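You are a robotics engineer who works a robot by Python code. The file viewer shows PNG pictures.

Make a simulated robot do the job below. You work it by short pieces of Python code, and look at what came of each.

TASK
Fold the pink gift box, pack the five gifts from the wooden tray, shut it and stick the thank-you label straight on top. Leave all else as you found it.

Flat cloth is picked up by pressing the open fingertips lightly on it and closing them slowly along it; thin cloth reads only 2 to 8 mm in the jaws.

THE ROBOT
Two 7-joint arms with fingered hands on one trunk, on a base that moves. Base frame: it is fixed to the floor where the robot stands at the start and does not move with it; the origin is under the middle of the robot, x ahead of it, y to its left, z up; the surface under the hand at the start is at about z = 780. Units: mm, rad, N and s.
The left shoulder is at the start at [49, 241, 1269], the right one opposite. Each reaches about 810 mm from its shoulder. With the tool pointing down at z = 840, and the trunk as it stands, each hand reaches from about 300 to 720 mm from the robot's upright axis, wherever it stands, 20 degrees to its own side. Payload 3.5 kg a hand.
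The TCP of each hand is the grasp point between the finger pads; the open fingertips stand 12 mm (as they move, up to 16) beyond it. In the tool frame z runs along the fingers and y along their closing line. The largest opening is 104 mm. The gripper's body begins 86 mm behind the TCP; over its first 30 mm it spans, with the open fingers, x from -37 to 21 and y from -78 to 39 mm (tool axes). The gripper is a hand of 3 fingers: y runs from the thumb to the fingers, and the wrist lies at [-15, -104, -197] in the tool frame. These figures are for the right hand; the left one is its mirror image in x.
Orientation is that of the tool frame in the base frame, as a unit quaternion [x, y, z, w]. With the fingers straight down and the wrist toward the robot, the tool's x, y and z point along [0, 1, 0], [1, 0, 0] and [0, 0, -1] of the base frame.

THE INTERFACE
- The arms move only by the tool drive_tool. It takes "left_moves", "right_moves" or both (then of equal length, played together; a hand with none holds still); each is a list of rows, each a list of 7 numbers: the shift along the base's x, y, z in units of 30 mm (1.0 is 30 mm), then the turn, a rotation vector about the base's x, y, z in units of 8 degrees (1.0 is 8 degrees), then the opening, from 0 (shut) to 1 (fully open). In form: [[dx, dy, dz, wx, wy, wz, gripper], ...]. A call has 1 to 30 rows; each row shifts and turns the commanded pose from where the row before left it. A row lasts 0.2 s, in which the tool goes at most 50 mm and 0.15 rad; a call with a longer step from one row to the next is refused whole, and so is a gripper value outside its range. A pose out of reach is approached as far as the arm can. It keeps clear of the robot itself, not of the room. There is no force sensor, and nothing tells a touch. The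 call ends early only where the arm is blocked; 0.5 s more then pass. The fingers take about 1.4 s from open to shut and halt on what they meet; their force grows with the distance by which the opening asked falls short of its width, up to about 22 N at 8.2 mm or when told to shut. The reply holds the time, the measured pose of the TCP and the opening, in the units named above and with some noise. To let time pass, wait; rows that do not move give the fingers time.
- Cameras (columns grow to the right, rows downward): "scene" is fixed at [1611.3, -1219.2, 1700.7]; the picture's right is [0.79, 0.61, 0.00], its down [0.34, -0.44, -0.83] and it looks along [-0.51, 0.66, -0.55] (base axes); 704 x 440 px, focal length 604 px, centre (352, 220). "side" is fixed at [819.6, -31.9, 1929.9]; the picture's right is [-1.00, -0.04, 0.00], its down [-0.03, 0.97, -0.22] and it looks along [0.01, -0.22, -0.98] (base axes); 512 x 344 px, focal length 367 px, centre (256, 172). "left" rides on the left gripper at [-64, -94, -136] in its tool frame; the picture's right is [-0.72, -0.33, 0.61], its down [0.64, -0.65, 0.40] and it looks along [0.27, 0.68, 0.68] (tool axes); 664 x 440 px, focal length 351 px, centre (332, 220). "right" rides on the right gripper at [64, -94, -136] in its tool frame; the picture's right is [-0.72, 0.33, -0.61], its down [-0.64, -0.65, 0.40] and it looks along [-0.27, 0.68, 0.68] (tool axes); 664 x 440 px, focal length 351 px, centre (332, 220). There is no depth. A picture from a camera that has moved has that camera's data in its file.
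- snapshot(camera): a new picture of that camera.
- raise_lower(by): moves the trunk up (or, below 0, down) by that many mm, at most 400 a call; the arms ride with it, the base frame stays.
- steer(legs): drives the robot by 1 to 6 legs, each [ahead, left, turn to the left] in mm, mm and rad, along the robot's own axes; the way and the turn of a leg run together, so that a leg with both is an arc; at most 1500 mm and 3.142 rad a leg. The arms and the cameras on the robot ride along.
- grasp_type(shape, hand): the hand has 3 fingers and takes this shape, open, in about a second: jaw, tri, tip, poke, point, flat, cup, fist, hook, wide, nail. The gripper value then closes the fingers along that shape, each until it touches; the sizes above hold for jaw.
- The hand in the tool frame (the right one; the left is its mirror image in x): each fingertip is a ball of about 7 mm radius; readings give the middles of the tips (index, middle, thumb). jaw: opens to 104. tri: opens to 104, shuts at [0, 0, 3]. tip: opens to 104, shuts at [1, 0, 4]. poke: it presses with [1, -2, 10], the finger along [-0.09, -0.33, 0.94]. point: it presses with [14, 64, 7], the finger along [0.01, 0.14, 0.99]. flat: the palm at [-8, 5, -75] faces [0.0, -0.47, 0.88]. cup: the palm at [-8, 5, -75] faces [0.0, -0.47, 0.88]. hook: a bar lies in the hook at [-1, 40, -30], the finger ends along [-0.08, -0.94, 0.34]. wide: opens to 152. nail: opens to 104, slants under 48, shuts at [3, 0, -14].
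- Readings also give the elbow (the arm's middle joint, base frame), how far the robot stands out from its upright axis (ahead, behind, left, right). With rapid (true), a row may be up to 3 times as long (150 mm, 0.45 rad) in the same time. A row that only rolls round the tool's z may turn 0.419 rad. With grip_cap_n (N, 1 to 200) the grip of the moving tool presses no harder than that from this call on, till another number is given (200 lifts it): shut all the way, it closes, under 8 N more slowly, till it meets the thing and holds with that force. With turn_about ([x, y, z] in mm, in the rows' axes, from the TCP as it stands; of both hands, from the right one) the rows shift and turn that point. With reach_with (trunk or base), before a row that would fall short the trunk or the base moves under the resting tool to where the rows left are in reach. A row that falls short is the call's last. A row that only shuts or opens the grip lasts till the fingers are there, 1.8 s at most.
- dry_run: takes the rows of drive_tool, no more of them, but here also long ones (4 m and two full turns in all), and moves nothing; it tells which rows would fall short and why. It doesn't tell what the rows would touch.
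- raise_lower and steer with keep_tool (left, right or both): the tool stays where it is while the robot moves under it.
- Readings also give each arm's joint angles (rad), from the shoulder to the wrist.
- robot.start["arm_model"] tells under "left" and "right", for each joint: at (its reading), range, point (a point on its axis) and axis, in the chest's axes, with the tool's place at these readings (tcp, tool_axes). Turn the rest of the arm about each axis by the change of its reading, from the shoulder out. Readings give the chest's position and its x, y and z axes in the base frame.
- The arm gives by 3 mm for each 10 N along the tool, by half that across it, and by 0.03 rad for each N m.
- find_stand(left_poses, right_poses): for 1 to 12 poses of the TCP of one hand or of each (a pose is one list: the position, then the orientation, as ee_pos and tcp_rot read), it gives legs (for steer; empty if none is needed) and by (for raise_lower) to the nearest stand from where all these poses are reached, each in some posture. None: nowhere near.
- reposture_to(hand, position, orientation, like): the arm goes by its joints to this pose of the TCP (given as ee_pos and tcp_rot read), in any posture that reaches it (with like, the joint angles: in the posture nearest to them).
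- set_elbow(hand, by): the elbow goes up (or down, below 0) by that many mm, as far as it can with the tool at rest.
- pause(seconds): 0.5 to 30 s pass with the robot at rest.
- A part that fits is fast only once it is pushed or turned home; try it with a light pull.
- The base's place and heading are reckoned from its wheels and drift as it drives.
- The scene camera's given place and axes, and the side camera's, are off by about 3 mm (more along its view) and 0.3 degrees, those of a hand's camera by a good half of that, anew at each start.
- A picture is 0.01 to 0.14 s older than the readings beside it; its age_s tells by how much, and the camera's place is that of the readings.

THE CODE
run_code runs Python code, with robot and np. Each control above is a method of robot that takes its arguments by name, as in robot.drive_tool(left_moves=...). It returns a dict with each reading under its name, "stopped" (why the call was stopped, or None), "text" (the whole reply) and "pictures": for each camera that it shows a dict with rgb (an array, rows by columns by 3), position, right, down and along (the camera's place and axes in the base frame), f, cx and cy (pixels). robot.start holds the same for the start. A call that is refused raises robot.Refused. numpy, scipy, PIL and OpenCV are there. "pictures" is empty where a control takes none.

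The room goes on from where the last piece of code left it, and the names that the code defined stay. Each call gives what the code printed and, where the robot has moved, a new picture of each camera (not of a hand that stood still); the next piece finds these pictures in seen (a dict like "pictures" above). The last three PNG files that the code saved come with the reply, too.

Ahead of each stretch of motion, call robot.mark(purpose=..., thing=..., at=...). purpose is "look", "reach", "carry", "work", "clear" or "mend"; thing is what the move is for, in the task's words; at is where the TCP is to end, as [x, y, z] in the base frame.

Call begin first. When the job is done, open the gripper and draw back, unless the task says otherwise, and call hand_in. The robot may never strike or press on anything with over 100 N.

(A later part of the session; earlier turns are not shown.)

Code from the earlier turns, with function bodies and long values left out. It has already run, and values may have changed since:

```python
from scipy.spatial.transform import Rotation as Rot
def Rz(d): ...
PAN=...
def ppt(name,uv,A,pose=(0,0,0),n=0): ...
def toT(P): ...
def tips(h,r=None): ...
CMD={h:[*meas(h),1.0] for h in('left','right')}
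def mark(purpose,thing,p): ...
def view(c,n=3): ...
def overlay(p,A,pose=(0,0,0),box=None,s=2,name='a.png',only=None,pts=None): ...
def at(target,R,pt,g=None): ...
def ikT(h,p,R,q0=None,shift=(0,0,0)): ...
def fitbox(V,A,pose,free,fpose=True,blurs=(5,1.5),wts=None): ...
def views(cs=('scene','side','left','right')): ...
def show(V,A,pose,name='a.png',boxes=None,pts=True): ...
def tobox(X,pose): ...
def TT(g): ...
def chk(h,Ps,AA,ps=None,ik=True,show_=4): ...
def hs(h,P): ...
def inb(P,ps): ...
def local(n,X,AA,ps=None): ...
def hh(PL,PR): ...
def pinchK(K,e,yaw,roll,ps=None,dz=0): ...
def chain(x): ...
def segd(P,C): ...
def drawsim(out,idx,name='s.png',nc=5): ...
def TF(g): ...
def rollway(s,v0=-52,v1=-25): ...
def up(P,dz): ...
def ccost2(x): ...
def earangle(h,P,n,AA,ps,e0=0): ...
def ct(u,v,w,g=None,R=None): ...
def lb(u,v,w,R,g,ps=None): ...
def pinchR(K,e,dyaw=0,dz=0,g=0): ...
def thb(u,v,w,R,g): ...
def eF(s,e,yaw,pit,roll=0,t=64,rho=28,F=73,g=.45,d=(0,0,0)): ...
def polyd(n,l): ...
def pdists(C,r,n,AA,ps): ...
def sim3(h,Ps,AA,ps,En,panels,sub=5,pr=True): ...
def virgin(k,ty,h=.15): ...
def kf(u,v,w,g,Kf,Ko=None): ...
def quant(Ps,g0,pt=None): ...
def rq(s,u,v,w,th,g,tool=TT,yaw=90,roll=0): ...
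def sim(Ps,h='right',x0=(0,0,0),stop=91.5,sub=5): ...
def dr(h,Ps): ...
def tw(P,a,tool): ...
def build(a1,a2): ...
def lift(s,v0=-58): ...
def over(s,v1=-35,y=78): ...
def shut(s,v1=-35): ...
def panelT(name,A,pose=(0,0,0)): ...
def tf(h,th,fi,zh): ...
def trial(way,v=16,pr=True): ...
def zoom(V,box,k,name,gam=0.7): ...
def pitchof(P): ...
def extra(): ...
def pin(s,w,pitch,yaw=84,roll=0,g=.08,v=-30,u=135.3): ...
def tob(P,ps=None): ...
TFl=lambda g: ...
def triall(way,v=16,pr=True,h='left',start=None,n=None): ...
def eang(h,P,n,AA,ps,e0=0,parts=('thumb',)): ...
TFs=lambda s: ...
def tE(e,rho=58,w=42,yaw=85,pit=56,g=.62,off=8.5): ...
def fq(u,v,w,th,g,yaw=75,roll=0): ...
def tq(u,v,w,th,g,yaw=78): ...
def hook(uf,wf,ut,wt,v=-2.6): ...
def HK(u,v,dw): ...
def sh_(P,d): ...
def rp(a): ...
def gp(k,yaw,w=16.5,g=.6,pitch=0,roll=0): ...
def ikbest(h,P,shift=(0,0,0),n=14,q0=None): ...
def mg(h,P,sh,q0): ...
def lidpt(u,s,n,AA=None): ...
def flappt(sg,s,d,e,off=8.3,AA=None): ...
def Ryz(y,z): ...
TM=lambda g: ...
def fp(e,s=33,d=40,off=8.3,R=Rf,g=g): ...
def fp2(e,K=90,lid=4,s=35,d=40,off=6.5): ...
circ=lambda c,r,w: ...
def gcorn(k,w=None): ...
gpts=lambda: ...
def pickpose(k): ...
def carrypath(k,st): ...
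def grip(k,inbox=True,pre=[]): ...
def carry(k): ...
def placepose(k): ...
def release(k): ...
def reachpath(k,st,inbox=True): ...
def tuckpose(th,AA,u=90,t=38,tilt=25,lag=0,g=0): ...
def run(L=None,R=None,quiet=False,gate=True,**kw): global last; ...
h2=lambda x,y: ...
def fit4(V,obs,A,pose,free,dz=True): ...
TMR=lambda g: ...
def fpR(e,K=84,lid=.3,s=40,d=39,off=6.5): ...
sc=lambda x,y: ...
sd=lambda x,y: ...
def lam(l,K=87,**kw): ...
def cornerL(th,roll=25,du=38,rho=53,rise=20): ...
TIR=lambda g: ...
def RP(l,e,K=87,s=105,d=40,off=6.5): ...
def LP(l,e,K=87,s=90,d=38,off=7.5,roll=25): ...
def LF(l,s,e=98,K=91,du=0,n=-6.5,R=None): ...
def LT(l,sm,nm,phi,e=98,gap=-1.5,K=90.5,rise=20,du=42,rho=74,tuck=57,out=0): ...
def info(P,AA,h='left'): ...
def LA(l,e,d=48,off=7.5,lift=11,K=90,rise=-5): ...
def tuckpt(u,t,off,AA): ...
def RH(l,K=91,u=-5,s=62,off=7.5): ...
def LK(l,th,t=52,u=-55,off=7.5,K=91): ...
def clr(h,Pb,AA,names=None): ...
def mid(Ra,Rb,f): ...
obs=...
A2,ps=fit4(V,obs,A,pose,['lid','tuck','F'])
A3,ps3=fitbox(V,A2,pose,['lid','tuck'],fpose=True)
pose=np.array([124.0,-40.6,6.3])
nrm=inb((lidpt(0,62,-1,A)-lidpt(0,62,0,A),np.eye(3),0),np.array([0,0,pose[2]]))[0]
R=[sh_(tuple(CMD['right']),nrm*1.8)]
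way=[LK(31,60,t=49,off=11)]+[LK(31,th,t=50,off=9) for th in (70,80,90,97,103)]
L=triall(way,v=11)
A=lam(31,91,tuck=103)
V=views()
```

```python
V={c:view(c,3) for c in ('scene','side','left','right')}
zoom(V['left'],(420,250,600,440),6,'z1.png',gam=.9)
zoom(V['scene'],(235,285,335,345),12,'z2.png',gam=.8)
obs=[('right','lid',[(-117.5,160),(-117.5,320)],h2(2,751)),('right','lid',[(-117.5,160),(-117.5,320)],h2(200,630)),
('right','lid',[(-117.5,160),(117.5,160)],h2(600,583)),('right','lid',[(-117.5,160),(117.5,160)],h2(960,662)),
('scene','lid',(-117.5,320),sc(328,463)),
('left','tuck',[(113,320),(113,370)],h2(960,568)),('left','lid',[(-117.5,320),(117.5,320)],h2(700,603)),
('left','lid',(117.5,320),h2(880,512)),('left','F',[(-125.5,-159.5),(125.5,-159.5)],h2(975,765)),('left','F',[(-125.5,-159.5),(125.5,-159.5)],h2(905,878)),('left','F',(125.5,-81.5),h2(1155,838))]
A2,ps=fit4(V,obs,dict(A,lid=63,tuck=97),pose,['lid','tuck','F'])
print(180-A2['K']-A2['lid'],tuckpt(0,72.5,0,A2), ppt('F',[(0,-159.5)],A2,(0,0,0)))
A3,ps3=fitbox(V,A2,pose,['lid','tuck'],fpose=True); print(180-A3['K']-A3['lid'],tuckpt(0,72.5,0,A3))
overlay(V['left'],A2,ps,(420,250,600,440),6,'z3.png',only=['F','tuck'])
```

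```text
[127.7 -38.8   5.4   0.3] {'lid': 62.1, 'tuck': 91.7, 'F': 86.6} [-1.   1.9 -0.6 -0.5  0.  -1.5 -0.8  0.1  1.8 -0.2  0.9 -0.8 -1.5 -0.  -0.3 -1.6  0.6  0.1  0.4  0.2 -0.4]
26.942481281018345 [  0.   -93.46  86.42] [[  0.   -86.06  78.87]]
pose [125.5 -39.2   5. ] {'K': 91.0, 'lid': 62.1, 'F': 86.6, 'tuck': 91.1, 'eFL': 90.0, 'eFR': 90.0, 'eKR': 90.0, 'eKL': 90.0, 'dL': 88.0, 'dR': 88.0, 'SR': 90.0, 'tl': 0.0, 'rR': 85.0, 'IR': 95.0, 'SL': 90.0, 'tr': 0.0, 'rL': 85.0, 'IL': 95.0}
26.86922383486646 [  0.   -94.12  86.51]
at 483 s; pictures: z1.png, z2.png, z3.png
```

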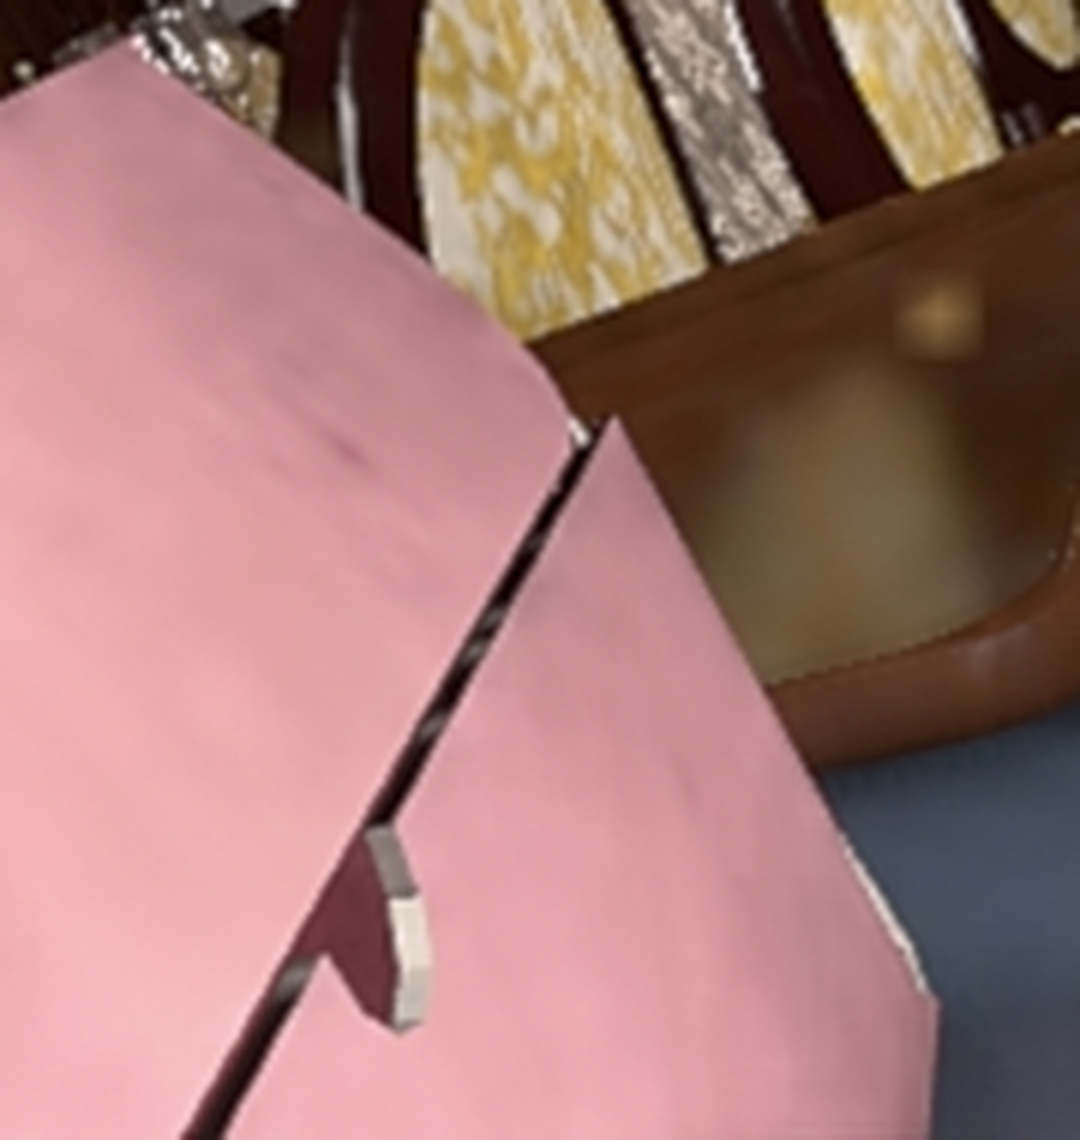

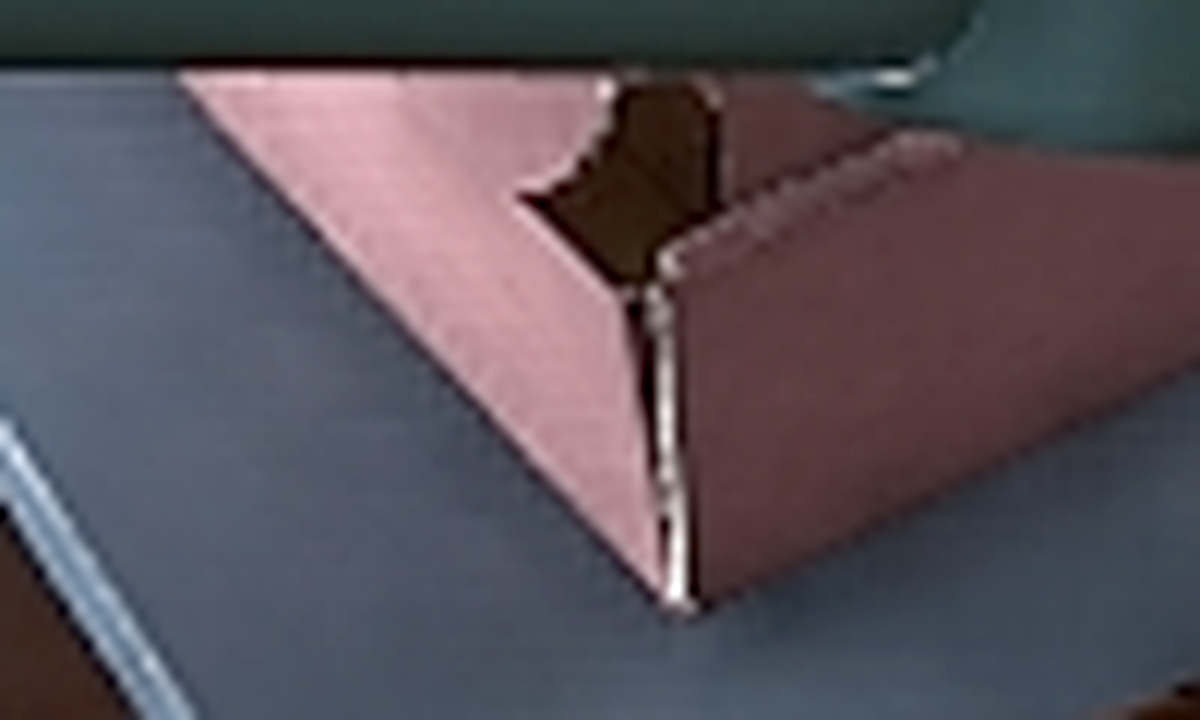

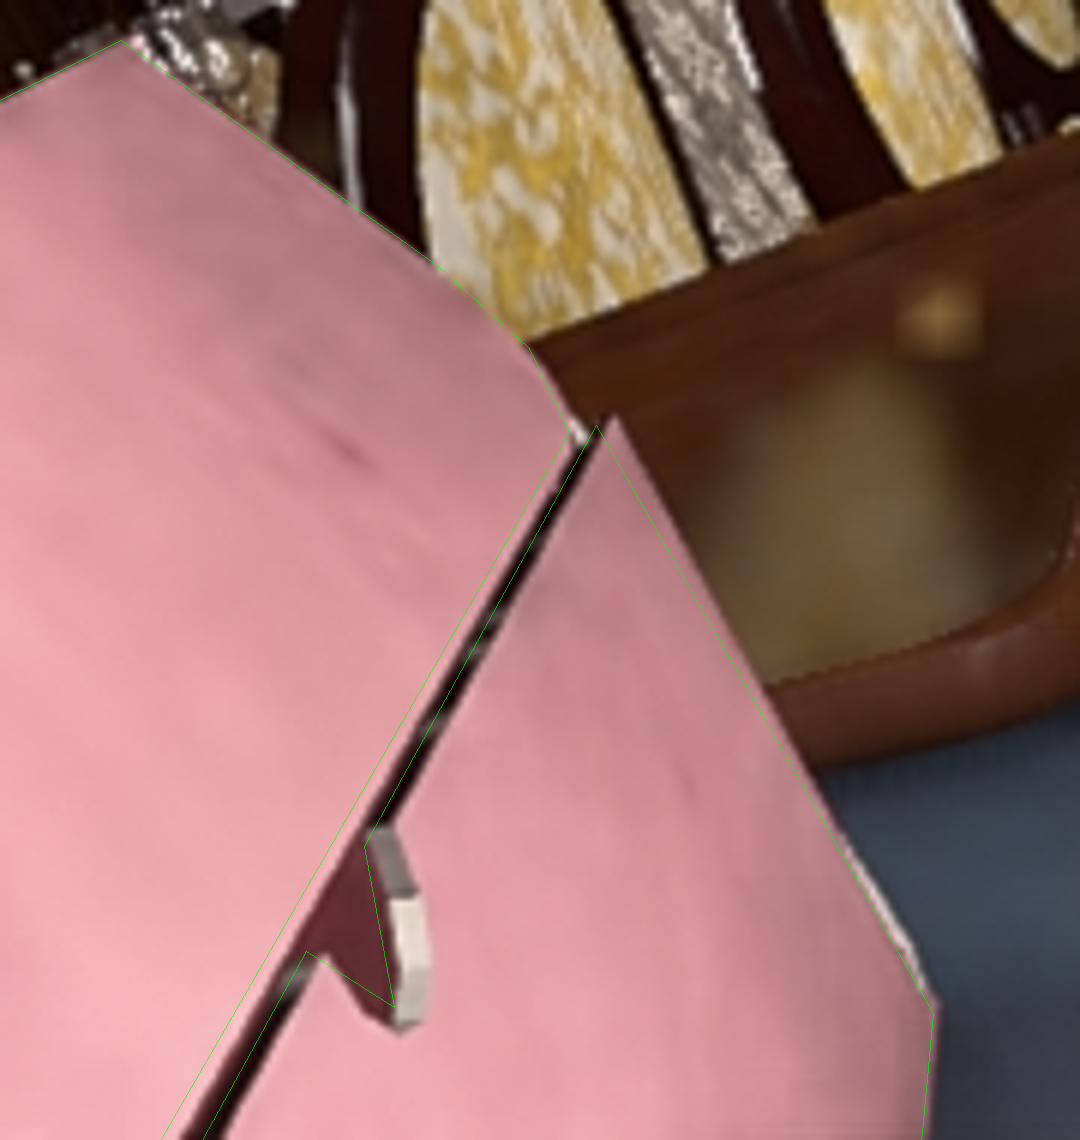

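```python
pose=np.array([125.8,-39.1,5.3]); A=lam(26.9,91,tuck=91.5); A['F']=86
print(local('lid',tips('right'),A).round(1)[2], local('tuck',tips('left'),A).round(1)[2], tobox(tips('left')[2],pose).round(1))
R=[sh_(tuple(CMD['right']),nrm*2.5)]
L0=tuple(CMD['left']); d=Rz(pose[2])@np.array([0,12,2.5])
L=[sh_(L0,d*.5),sh_(L0,d)]
mark('work','tuck flap of the pink gift box',L[-1][0])
ok=run(L=L,R=R)
A=lam(28,91,tuck=104)
V={c:view(c,2) for c in ('scene','side','left','right')}
A3,ps3=fitbox(V,A,pose,['lid','tuck'],fpose=True); print(180-A3['K']-A3['lid'],tuckpt(0,72.5,0,A3))
print(local('lid',tips('right'),A3).round(1)[2], local('tuck',tips('left'),A3).round(1)[2])
zoom(V['left'],(420,250,600,440),6,'z1.png',gam=.9)
overlay(V['left'],A3,ps3,(420,250,600,440),6,'z3.png',only=['F','tuck'])
zoom(V['scene'],(235,285,335,345),12,'z2.png',gam=.8)
```

```text
[ -6.5 223.3  -9. ] [-52.4 360.3  -8.2] [-52.4 -87.2 119. ]
left p [  92.2 -106.5  160.1] err [ 1.4 -2.9  1.4] rot [-0.2  0.4  0.2] w 70.9 q [-0.    0.53 -0.26  1.89  2.23 -0.81 -1.53]
   tips [[113.1, -99.0, 195.9], [107.9, -83.1, 194.1], [76.7, -117.9, 119.5]] tool [[-6.1, 41.6, 3.3], [10.7, 42.7, 3.9], [1.2, -44.8, 2.5]] elb [-207. -438.  173.]
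right p [115.6  21.6 122.1] err [ 1.1 -0.4 -0.9] rot [-0.5 -0.3 -0.2] w 42.7 q [ 1.52  0.41 -2.    1.67  0.14 -0.43  2.53]
   tips [[106.9, 49.3, 123.5], [117.0, 51.2, 111.0], [115.8, -7.0, 121.2]] tool [[5.5, 28.4, 3.3], [-10.7, 29.5, 4.2], [0.7, -28.4, 2.7]] elb [ 513. -146.  376.]
pose [125.1 -26.9   1.1] {'K': 91.0, 'lid': 62.1, 'F': 86.0, 'tuck': 90.1, 'eFL': 90.0, 'eFR': 90.0, 'eKR': 90.0, 'eKL': 90.0, 'dL': 88.0, 'dR': 88.0, 'SR': 90.0, 'tl': 0.0, 'rR': 85.0, 'IR': 95.0, 'SL': 90.0, 'tr': 0.0, 'rL': 85.0, 'IL': 95.0}
26.89133936643352 [  0.   -95.26  87.14]
[ -7.  221.  -15.8] [-56.2 354.    4.4]
at 484 s; pictures: scene, left, side, z1.png, z3.png, z2.png
```

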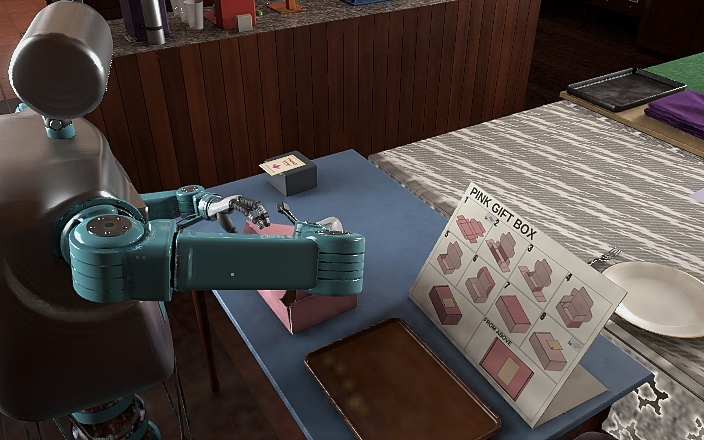

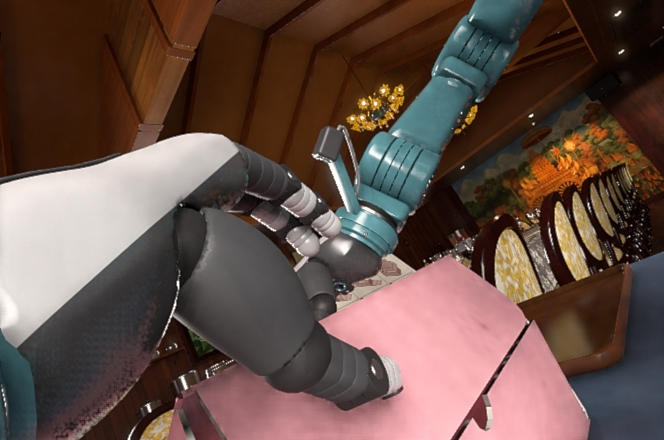

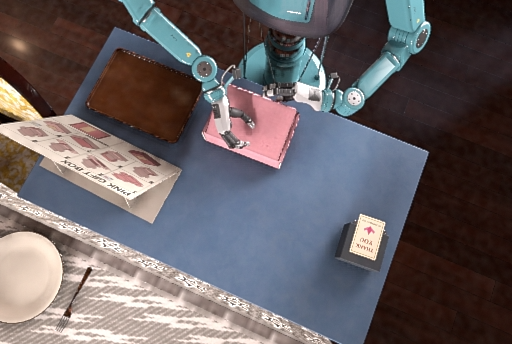

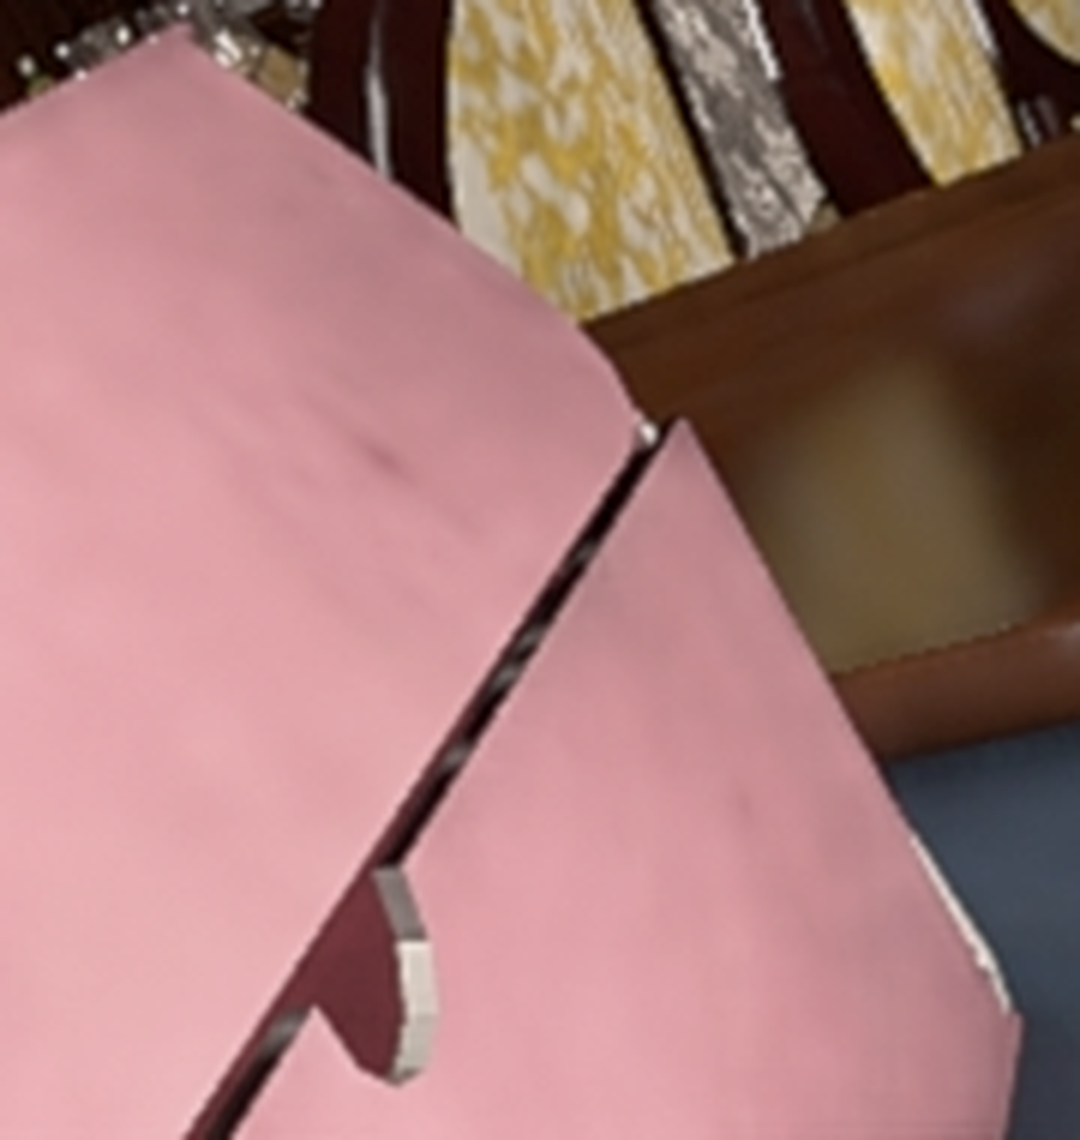

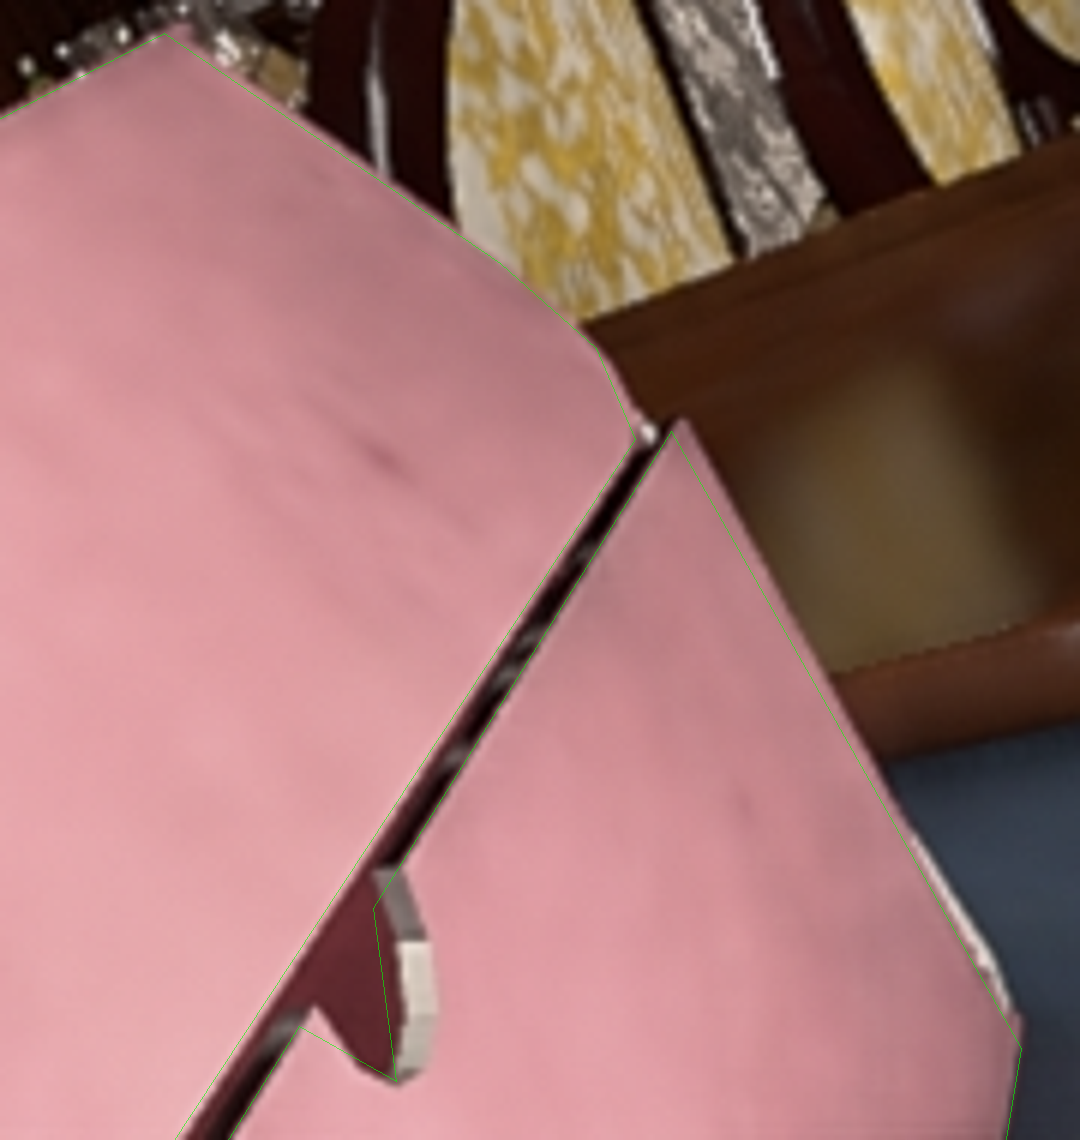

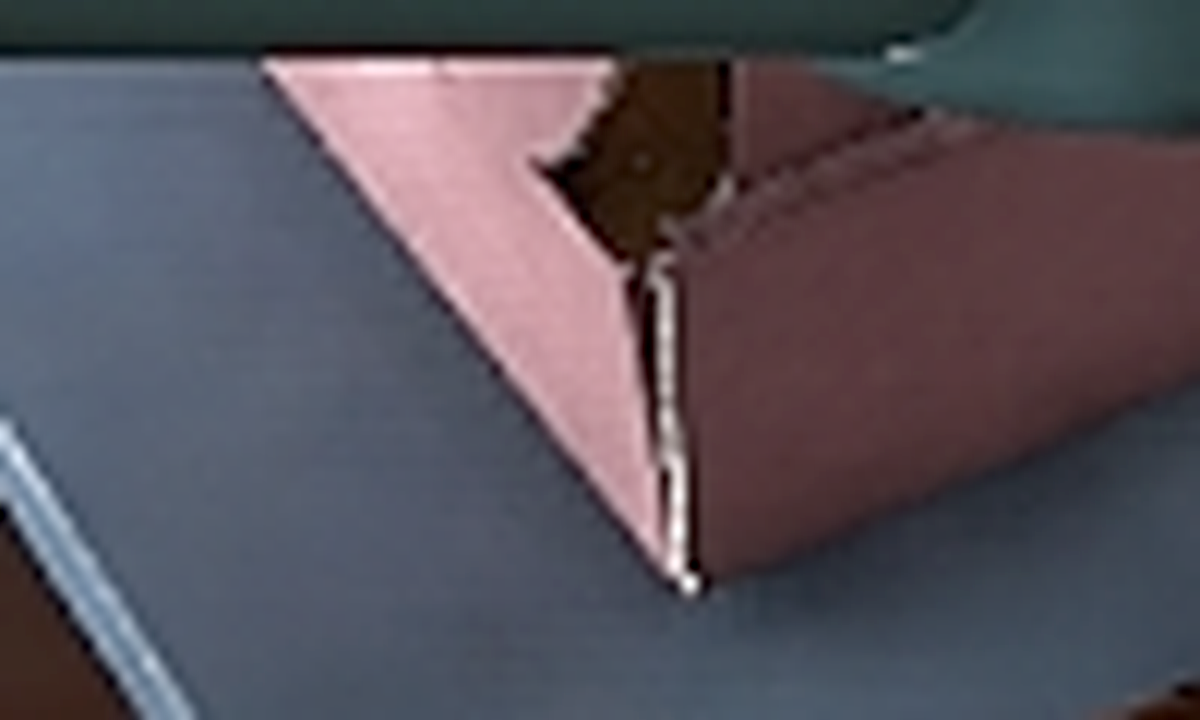

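```python
pose=ps3.copy(); A=dict(A3)
V={c:view(c,2) for c in ('scene','side','left','right')}
A,pose=fitbox(V,A,pose,['lid','tuck','F','K'],fpose=True); print(180-A['K']-A['lid'],tuckpt(0,72.5,0,A))
print(local('lid',tips('right'),A).round(1), local('tuck',tips('left'),A).round(1)[2])
print(PAN['dL'],PAN['dR'])
show(V,A,pose,boxes={'scene':(130,70,450,390),'side':(100,10,350,260)})
```

```text
pose [125.5 -27.1   1.6] {'K': 89.9, 'lid': 63.1, 'F': 83.3, 'tuck': 88.6, 'eFL': 90.0, 'eFR': 90.0, 'eKR': 90.0, 'eKL': 90.0, 'dL': 88.0, 'dR': 88.0, 'SR': 90.0, 'tl': 0.0, 'rR': 85.0, 'IR': 95.0, 'SL': 90.0, 'tr': 0.0, 'rL': 85.0, 'IL': 95.0}
26.980049489155007 [  0.   -95.37  88.29]
[[-16.5 184.3 -37.1]
 [ -6.3 177.1 -26.6]
 [ -9.2 233.5  -9.3]] [-51.3 362.2  -9.6]
('lid', (-117.5, 0), (0, 1), [(-117.5, 163), (-138, 168), (-156, 183), (-172, 204), (-187, 229), (-187, 290), (-117.5, 314)]) ('lid', (117.5, 0), (0, -1), [(117.5, 163), (138, 168), (156, 183), (172, 204), (187, 229), (187, 290), (117.5, 314)])
at 484 s; pictures: a.png, l.png, r.png
```

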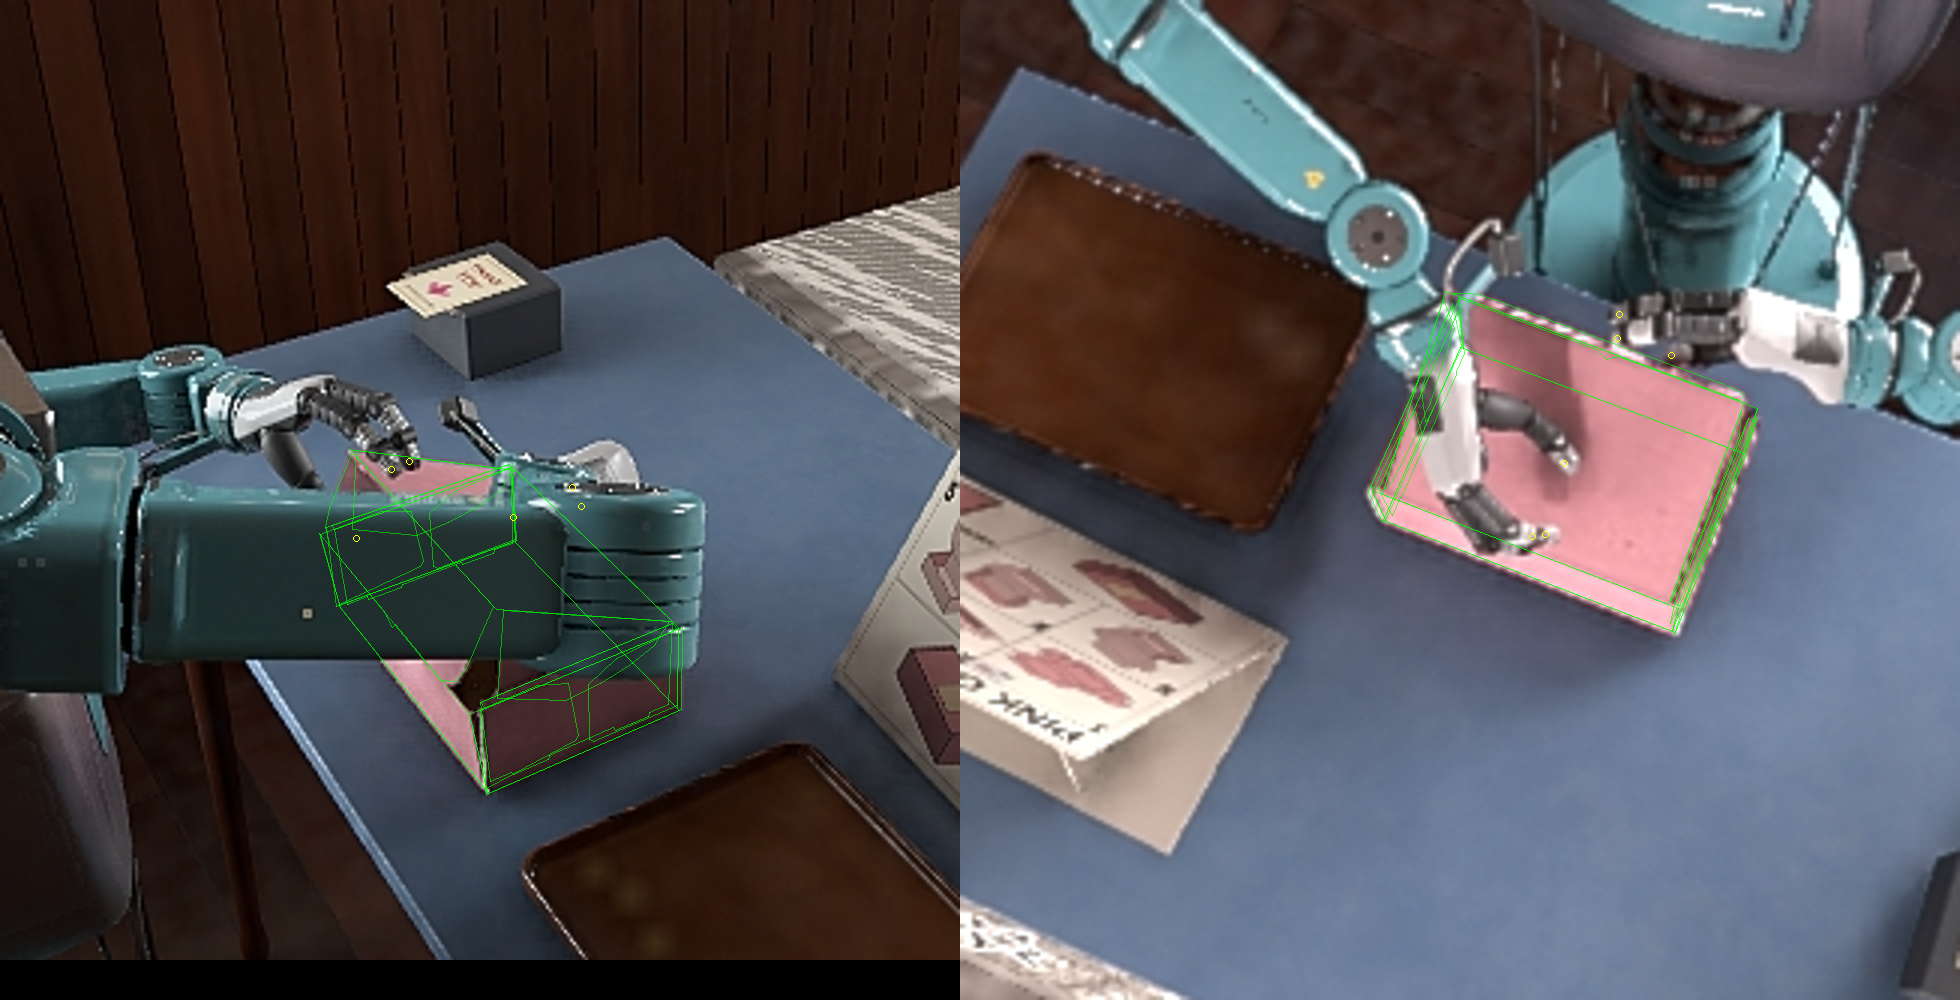

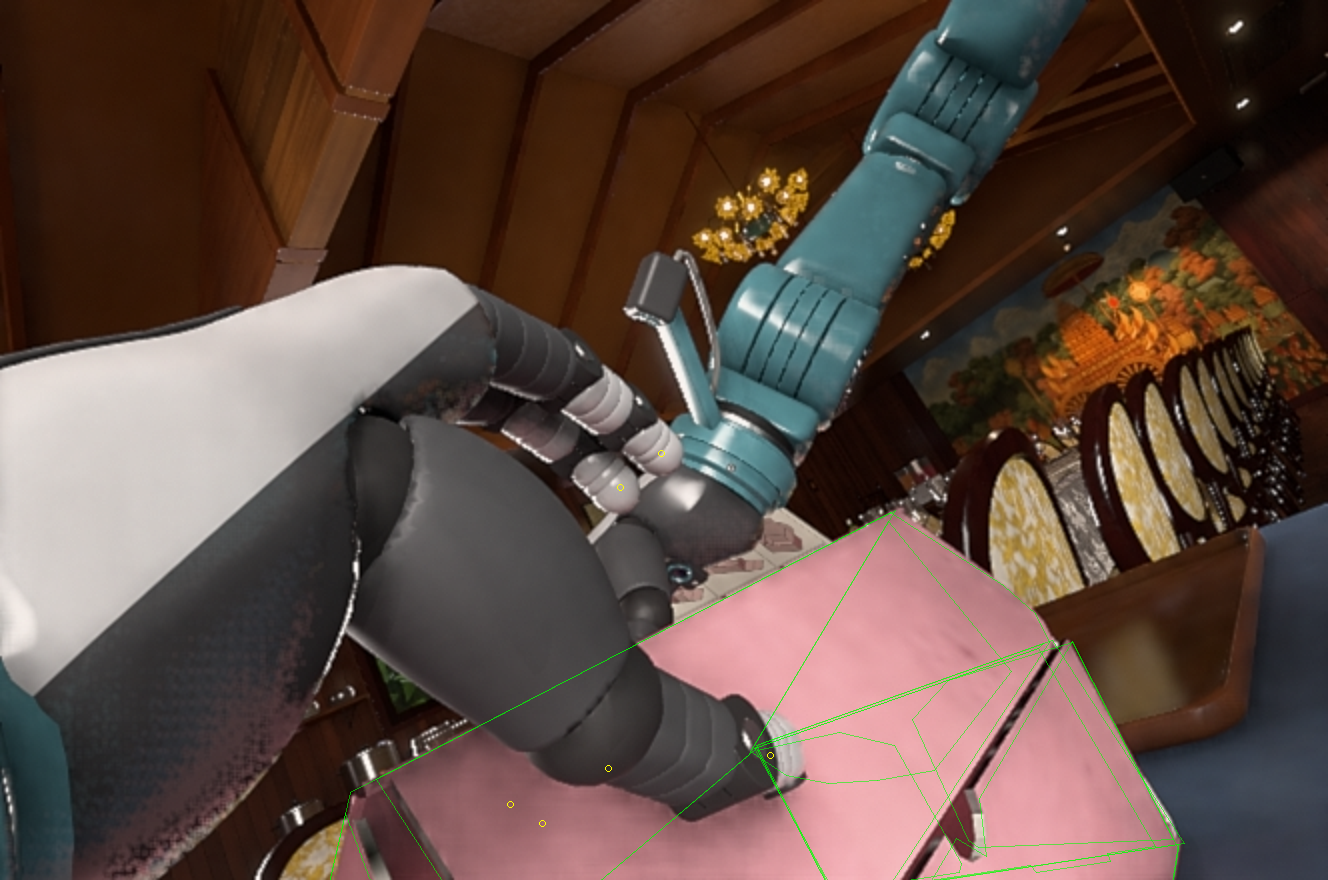

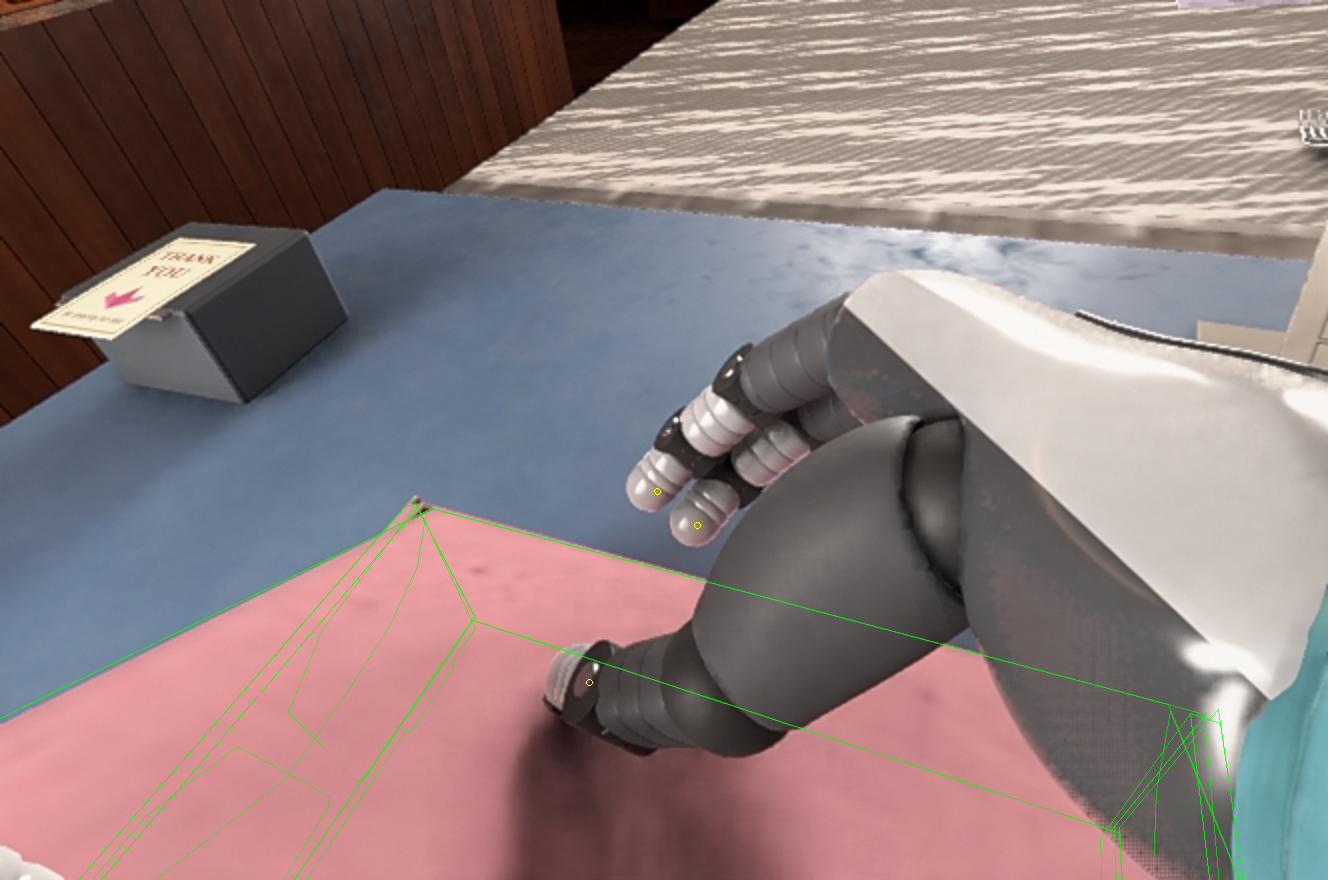

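```python
A=dict(A,K=90.5,lid=62.5,F=84.5,tuck=89.5); pose=np.array([125.4,-27.0,1.4])
def RB(l,lean=48,u=-35,s=68,wf=66,gap=1.5,off=11,K=90.5,l0=27,yaw=0):
    AA=lam(l0,K); th=lidpt(u,s,-off,AA); fi=np.array([u-yaw,81.5+7+1+gap,wf])
    z=np.array([-np.sin(np.radians(lean)),0,-np.cos(np.radians(lean))])
    for _ in range(5):
        P=tf('right',th,fi,z); k,C,r=hs('right',P); m=k=='fing'
        d=min(pdists(C[m],r[m],n,AA,(0,0,0))[0].min() for n in('K','lid')); fi=fi+[0,gap-d,0]
    h=lidpt(0,0,0,AA); M=Rot.from_euler('x',l0-l,degrees=True).as_matrix()
    return (h+M@(P[0]-h),M@P[1],P[2])
for lean in (35,48,58):
  for wf in (66,71):
    for yaw in (0,20):
        P=RB(27,lean,wf=wf,yaw=yaw); Q=inb(P,pose); q,e,er,el=ikT('right',Q[0],Q[1])
        P2=RB(-1,lean,wf=wf,yaw=yaw); Q2=inb(P2,pose); q2,e2,er2,el2=ikT('right',Q2[0],Q2[1],q)
        print(lean,wf,yaw,'g',round(P[2],2),round(e),q.round(2),round(e2),q2.round(1),hh(tuple(CMD['left']),Q)[0],[(str(a),b,c) for (a,b),c in clr('right',P,A,['lid','K','SR'])][:5],[(str(a),b,c) for (a,b),c in clr('right',P2,lam(-1,90.5),['lid','K','SR'])][:5], (P[0]+P[1]@[6,52*P[2]+7,4]).round(),(P[0]+P[1]@[-11,52*P[2]+7,4]).round())
```

```text
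35 66 0 g 0.71 25 [ 1.81  0.02 -2.54  1.36  0.62  0.11  2.97] 0 [ 1.1  0.3 -1.5  1.5  0.7 -0.7  1.7] 91 [('fing', 'K', 1), ('thumb', 'lid', 2), ('fing', 'lid', 12)] [('thumb', 'lid', 2), ('fing', 'K', 10), ('fing', 'lid', 12)] [-40.  98.  69.] [-27.  91.  60.]
35 66 20 g 0.72 26 [ 1.71 -0.01 -2.54  1.08  0.38  0.46  2.97] 0 [ 1.5  0.2 -2.   1.3  1.2 -0.4  1.4] 91 [('fing', 'K', 1), ('thumb', 'lid', 2), ('fing', 'lid', 9)] [('thumb', 'lid', 2), ('fing', 'lid', 9), ('fing', 'K', 9)] [-60.  94.  69.] [-47.  91.  59.]
35 71 0 g 0.68 23 [ 1.82  0.02 -2.54  1.37  0.6   0.08  2.97] 0 [ 1.1  0.3 -1.5  1.5  0.6 -0.7  1.7] 90 [('fing', 'K', 1), ('thumb', 'lid', 2), ('fing', 'lid', 9)] [('thumb', 'lid', 2), ('fing', 'K', 7), ('fing', 'lid', 9)] [-40.  97.  74.] [-27.  91.  65.]
35 71 20 g 0.69 23 [ 1.73 -0.02 -2.54  1.09  0.35  0.44  2.97] 0 [ 1.4  0.2 -1.8  1.3  1.1 -0.5  1.4] 91 [('fing', 'K', 1), ('thumb', 'lid', 2), ('fing', 'lid', 6)] [('thumb', 'lid', 2), ('fing', 'lid', 6), ('fing', 'K', 6)] [-60.  94.  74.] [-47.  91.  64.]
48 66 0 g 0.72 7 [ 1.76  0.03 -2.54  1.26  0.73  0.21  2.97] 0 [ 1.   0.4 -1.4  1.5  0.6 -0.5  1.7] 91 [('fing', 'K', 1), ('thumb', 'lid', 2), ('fing', 'lid', 13), ('palm', 'lid', 19), ('palm', 'K', 19)] [('thumb', 'lid', 2), ('fing', 'K', 10), ('fing', 'lid', 13), ('palm', 'lid', 19), ('palm', 'K', 19)] [-39.  99.  69.] [-29.  91.  58.]
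48 66 20 g 0.73 13 [ 1.66  0.   -2.54  1.03  0.57  0.5   2.97] 0 [ 1.5  0.2 -2.2  1.3  1.   0.   1.9] 91 [('fing', 'K', 1), ('thumb', 'lid', 2), ('fing', 'lid', 10), ('palm', 'lid', 23), ('palm', 'K', 23)] [('thumb', 'lid', 2), ('fing', 'lid', 10), ('fing', 'K', 10), ('palm', 'lid', 23), ('palm', 'K', 23)] [-59.  97.  70.] [-49.  91.  58.]
48 71 0 g 0.69 4 [ 1.77  0.03 -2.54  1.27  0.71  0.19  2.97] 0 [ 1.   0.4 -1.4  1.5  0.5 -0.5  1.7] 90 [('fing', 'K', 1), ('thumb', 'lid', 2), ('fing', 'lid', 10), ('palm', 'lid', 23), ('palm', 'K', 24)] [('thumb', 'lid', 2), ('fing', 'K', 8), ('fing', 'lid', 10), ('palm', 'lid', 23), ('palm', 'K', 24)] [-39.  99.  74.] [-29.  91.  63.]
48 71 20 g 0.7 9 [ 1.67 -0.01 -2.54  1.02  0.54  0.5   2.97] 0 [ 1.5  0.2 -2.   1.3  1.  -0.1  1.7] 91 [('fing', 'K', 1), ('thumb', 'lid', 2), ('fing', 'lid', 8)] [('thumb', 'lid', 2), ('fing', 'lid', 8), ('fing', 'K', 8)] [-60.  96.  75.] [-49.  91.  63.]
58 66 0 g 0.72 0 [ 1.7   0.07 -2.5   1.25  1.02  0.23  2.71] 0 [ 0.9  0.4 -1.3  1.4  0.6 -0.3  1.7] 91 [('fing', 'K', 1), ('thumb', 'lid', 2), ('fing', 'lid', 6), ('palm', 'lid', 9), ('palm', 'K', 9)] [('thumb', 'lid', 2), ('fing', 'lid', 6), ('fing', 'K', 6), ('palm', 'lid', 9), ('palm', 'K', 9)] [-39. 100.  70.] [-31.  91.  58.]
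58 66 20 g 0.74 1 [ 1.59 -0.   -2.54  0.93  0.69  0.58  2.97] 0 [ 1.4  0.3 -2.   1.2  0.8  0.2  2. ] 91 [('fing', 'K', 1), ('thumb', 'lid', 2), ('palm', 'lid', 11), ('palm', 'K', 11), ('fing', 'lid', 12)] [('thumb', 'lid', 2), ('palm', 'lid', 11), ('palm', 'K', 11), ('fing', 'K', 11), ('fing', 'lid', 12)] [-59.  98.  70.] [-51.  91.  57.]
58 71 0 g 0.69 0 [ 1.69  0.1  -2.45  1.28  1.08  0.18  2.58] 0 [ 0.9  0.4 -1.3  1.4  0.6 -0.3  1.7] 90 [('fing', 'K', 1), ('thumb', 'lid', 2), ('fing', 'lid', 10), ('palm', 'lid', 13), ('palm', 'K', 13)] [('thumb', 'lid', 2), ('fing', 'K', 8), ('fing', 'lid', 10), ('palm', 'lid', 13), ('palm', 'K', 13)] [-39.  99.  75.] [-31.  91.  63.]
58 71 20 g 0.71 0 [ 1.58  0.03 -2.46  0.95  0.59  0.54  2.97] 0 [ 1.4  0.3 -2.   1.2  0.8  0.1  1.9] 91 [('fing', 'K', 1), ('thumb', 'lid', 2), ('fing', 'lid', 9), ('palm', 'lid', 15), ('palm', 'K', 15)] [('thumb', 'lid', 2), ('fing', 'lid', 9), ('fing', 'K', 9), ('palm', 'lid', 15), ('palm', 'K', 15)] [-59.  98.  75.] [-51.  91.  62.]
at 484 s; pictures: none, as the robot has not moved
```

```python
for lean,wf,yaw in((52,71,-15),(56,71,-15),(52,71,-28),(58,71,0),(56,69,-8)):
    P=RB(27,lean,wf=wf,yaw=yaw,u=-45); Q=inb(P,pose); q,e,er,el=ikT('right',Q[0],Q[1])
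    print(lean,wf,yaw,'g',round(P[2],2),round(e),q.round(2),el.round(),hh(tuple(CMD['left']),Q)[0],[(str(a),b,c) for (a,b),c in clr('right',P,A,['lid','K','SR'])][:5], (P[0]+P[1]@[6,52*P[2]+7,4]).round(),(P[0]+P[1]@[-11,52*P[2]+7,4]).round())
    P0=tob(tuple(CMD['right'])); t0=P0[0]+P0[1]@TT(P0[2]); t1=P[0]+P[1]@TT(P[2]); nb=lidpt(0,0,-1,A)-lidpt(0,0,0,A)
    way=[at(t0+nb*6,P0[1],TT(P0[2]),P0[2]),at((t0+t1)/2+nb*9+[0,6,0],mid(P0[1],P[1],.45),TT(P[2]),P[2]),at(t1+[0,10,3],P[1],TT(P[2]),P[2]),P]
    Rr=triall(way,v=14,h='right'); chk('right',Rr,A)
```

```text
52 71 -15 g 0.71 0 [ 1.18  0.3  -1.47  1.39  1.04 -0.7   1.87] [ 479. -168.  296.] 88 [('fing', 'K', 1), ('thumb', 'lid', 2), ('fing', 'lid', 8), ('palm', 'lid', 19), ('palm', 'K', 22)] [-34. 100.  74.] [-25.  91.  63.]
8 [(0, -1.4, 0.6, 1.7), (0, -1.1, 0.8, 1.5), (0, -1.0, 0.9, 1.6)] (0, -1.0, 0.9, 1.6)
    every row is in reach
 chk right 8 ikerr 0 [('fing', 'K', 1, '@7'), ('thumb', 'lid', 2, '@7'), ('fing', 'lid', 8, '@7'), ('palm', 'lid', 19, '@7')]
56 71 -15 g 0.71 0 [ 1.11  0.32 -1.4   1.41  0.97 -0.69  1.89] [ 484. -178.  281.] 88 [('fing', 'K', 1), ('thumb', 'lid', 2), ('fing', 'lid', 5), ('palm', 'lid', 15), ('palm', 'K', 19)] [-34. 100.  75.] [-26.  91.  63.]
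8 [(0, -1.4, 0.6, 1.7), (0, -1.1, 0.8, 1.5), (0, -1.0, 0.8, 1.6)] (0, -1.0, 0.8, 1.6)
    every row is in reach
 chk right 8 ikerr 0 [('fing', 'K', 1, '@7'), ('thumb', 'lid', 2, '@7'), ('fing', 'lid', 12, '@7'), ('palm', 'lid', 15, '@7')]
52 71 -28 g 0.74 0 [ 1.06  0.28 -1.3   1.48  0.77 -0.92  2.02] [ 474. -183.  269.] 81 [('fing', 'K', 1), ('thumb', 'lid', 2), ('fing', 'lid', 6), ('palm', 'lid', 20)] [-21. 101.  74.] [-12.  91.  64.]
8 [(0, -1.4, 0.6, 1.7), (0, -1.0, 0.7, 1.5), (0, -1.0, 0.7, 1.8)] (0, -1.0, 0.6, 1.8)
    every row is in reach
 chk right 8 ikerr 0 [('thumb', 'lid', 1, '@7'), ('fing', 'K', 1, '@7'), ('fing', 'lid', 17, '@7'), ('palm', 'lid', 20, '@7')]
58 71 0 g 0.69 0 [ 1.69  0.07 -2.45  1.26  1.09  0.18  2.59] [ 420. -127.  416.] 90 [('fing', 'K', 1), ('thumb', 'lid', 2), ('fing', 'lid', 10), ('palm', 'lid', 13), ('palm', 'K', 13)] [-49.  99.  75.] [-41.  91.  63.]
8 [(0, -1.4, 0.6, 1.7), (0, -1.1, 1.0, 1.3), (0, -1.1, 1.2, 1.3)] (0, -1.1, 1.2, 1.3)
    every row is in reach
 chk right 8 ikerr 0 [('fing', 'K', 1, '@7'), ('thumb', 'lid', 2, '@7'), ('fing', 'lid', 10, '@7'), ('palm', 'lid', 12, '@7'), ('palm', 'K', 21, '@6')]
56 69 -8 g 0.71 0 [ 1.7   0.1  -2.4   1.33  1.45  0.03  2.24] [ 427. -127.  422.] 89 [('fing', 'K', 1), ('thumb', 'lid', 2), ('fing', 'lid', 7), ('palm', 'lid', 13), ('palm', 'K', 15)] [-41. 100.  73.] [-33.  91.  61.]
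8 [(0, -1.4, 0.6, 1.7), (0, -1.1, 0.9, 1.4), (0, -1.0, 1.0, 1.5)] (0, -1.0, 1.0, 1.5)
    every row is in reach
 chk right 8 ikerr 0 [('fing', 'K', 1, '@7'), ('thumb', 'lid', 2, '@7'), ('fing', 'lid', 7, '@7'), ('palm', 'lid', 13, '@7')]
at 484 s; pictures: scene, side
```

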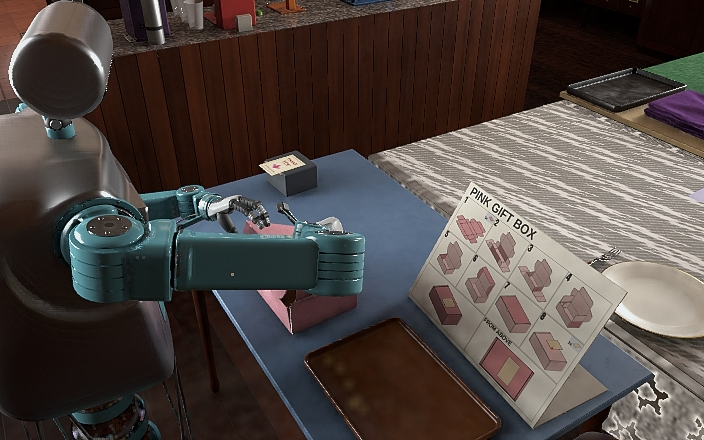

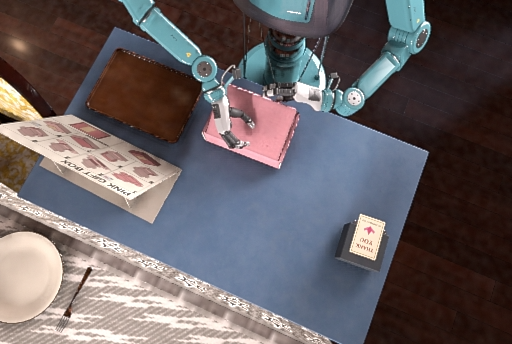

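```python
RBk=dict(lean=52,wf=71,yaw=-15,u=-45,off=12.5,gap=2.5)
P=RB(27,**RBk)
P0=tob(tuple(CMD['right'])); t0=P0[0]+P0[1]@TT(P0[2]); t1=P[0]+P[1]@TT(P[2]); nb=lidpt(0,0,-1,A)-lidpt(0,0,0,A)
way=[at(t0+nb*6,P0[1],TT(P0[2]),P0[2]),at((t0+t1)/2+nb*7+[0,6,0],mid(P0[1],P[1],.45),TT(P[2]),P[2]),at(t1+[0,10,0],P[1],TT(P[2]),P[2]),P]
Rr=triall(way,v=14,h='right'); print([round(p[2],2) for p in Rr])
mark('reach','back wall of the pink gift box',Rr[-1][0])
ok=run(R=Rr)
V={c:view(c,2) for c in ('scene','side','left','right')}
A3,ps3=fitbox(V,A,pose,['lid','tuck'],fpose=True); print(180-A3['K']-A3['lid'],tuckpt(0,72.5,0,A3))
print([tobox(t,ps3).round(1) for t in tips('right')],local('lid',tips('right'),A3,ps3).round(1)[2], local('tuck',tips('left'),A3,ps3).round(1)[2])
show(V,A3,ps3,boxes={'scene':(130,70,450,390),'side':(100,10,350,260)})
```

```text
8 [(0, -1.4, 0.6, 1.7), (0, -1.1, 0.8, 1.5), (0, -1.0, 0.9, 1.6)] (0, -1.0, 0.9, 1.6)
    every row is in reach
[np.float64(0.47), np.float64(0.57), np.float64(0.67), np.float64(0.72), np.float64(0.72), np.float64(0.72), np.float64(0.72), np.float64(0.72)]
right p [89.6 36.2 98.4] err [0.6 1.2 0.8] rot [ 0.1 -0.5 -0. ] w 79.8 q [ 1.64  0.19 -2.18  1.38  1.25 -0.26  2.28]
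   tips [[89.0, 74.1, 74.0], [98.1, 68.8, 62.3], [79.6, -1.3, 122.2]] tool [[5.2, 44.4, 5.5], [-10.1, 48.1, 5.0], [0.1, -45.4, 3.5]] elb [ 448. -131.  407.]
pose [127.9 -19.2  -0.2] {'K': 90.5, 'lid': 62.5, 'F': 84.5, 'tuck': 78.3, 'eFL': 90.0, 'eFR': 90.0, 'eKR': 90.0, 'eKL': 90.0, 'dL': 88.0, 'dR': 88.0, 'SR': 90.0, 'tl': 0.0, 'rR': 85.0, 'IR': 95.0, 'SL': 90.0, 'tr': 0.0, 'rL': 85.0, 'IL': 95.0}
26.999666948886315 [   0.   -107.06   95.54]
[array([-39.3,  93.2,  74. ]), array([-30.2,  87.9,  62.3]), array([-48.4,  17.7, 122.2])] [-48.4 235.6  -9.4] [-47.9 367.3  -9.3]
at 486 s; pictures: scene, right, side, a.png, l.png, r.png
```

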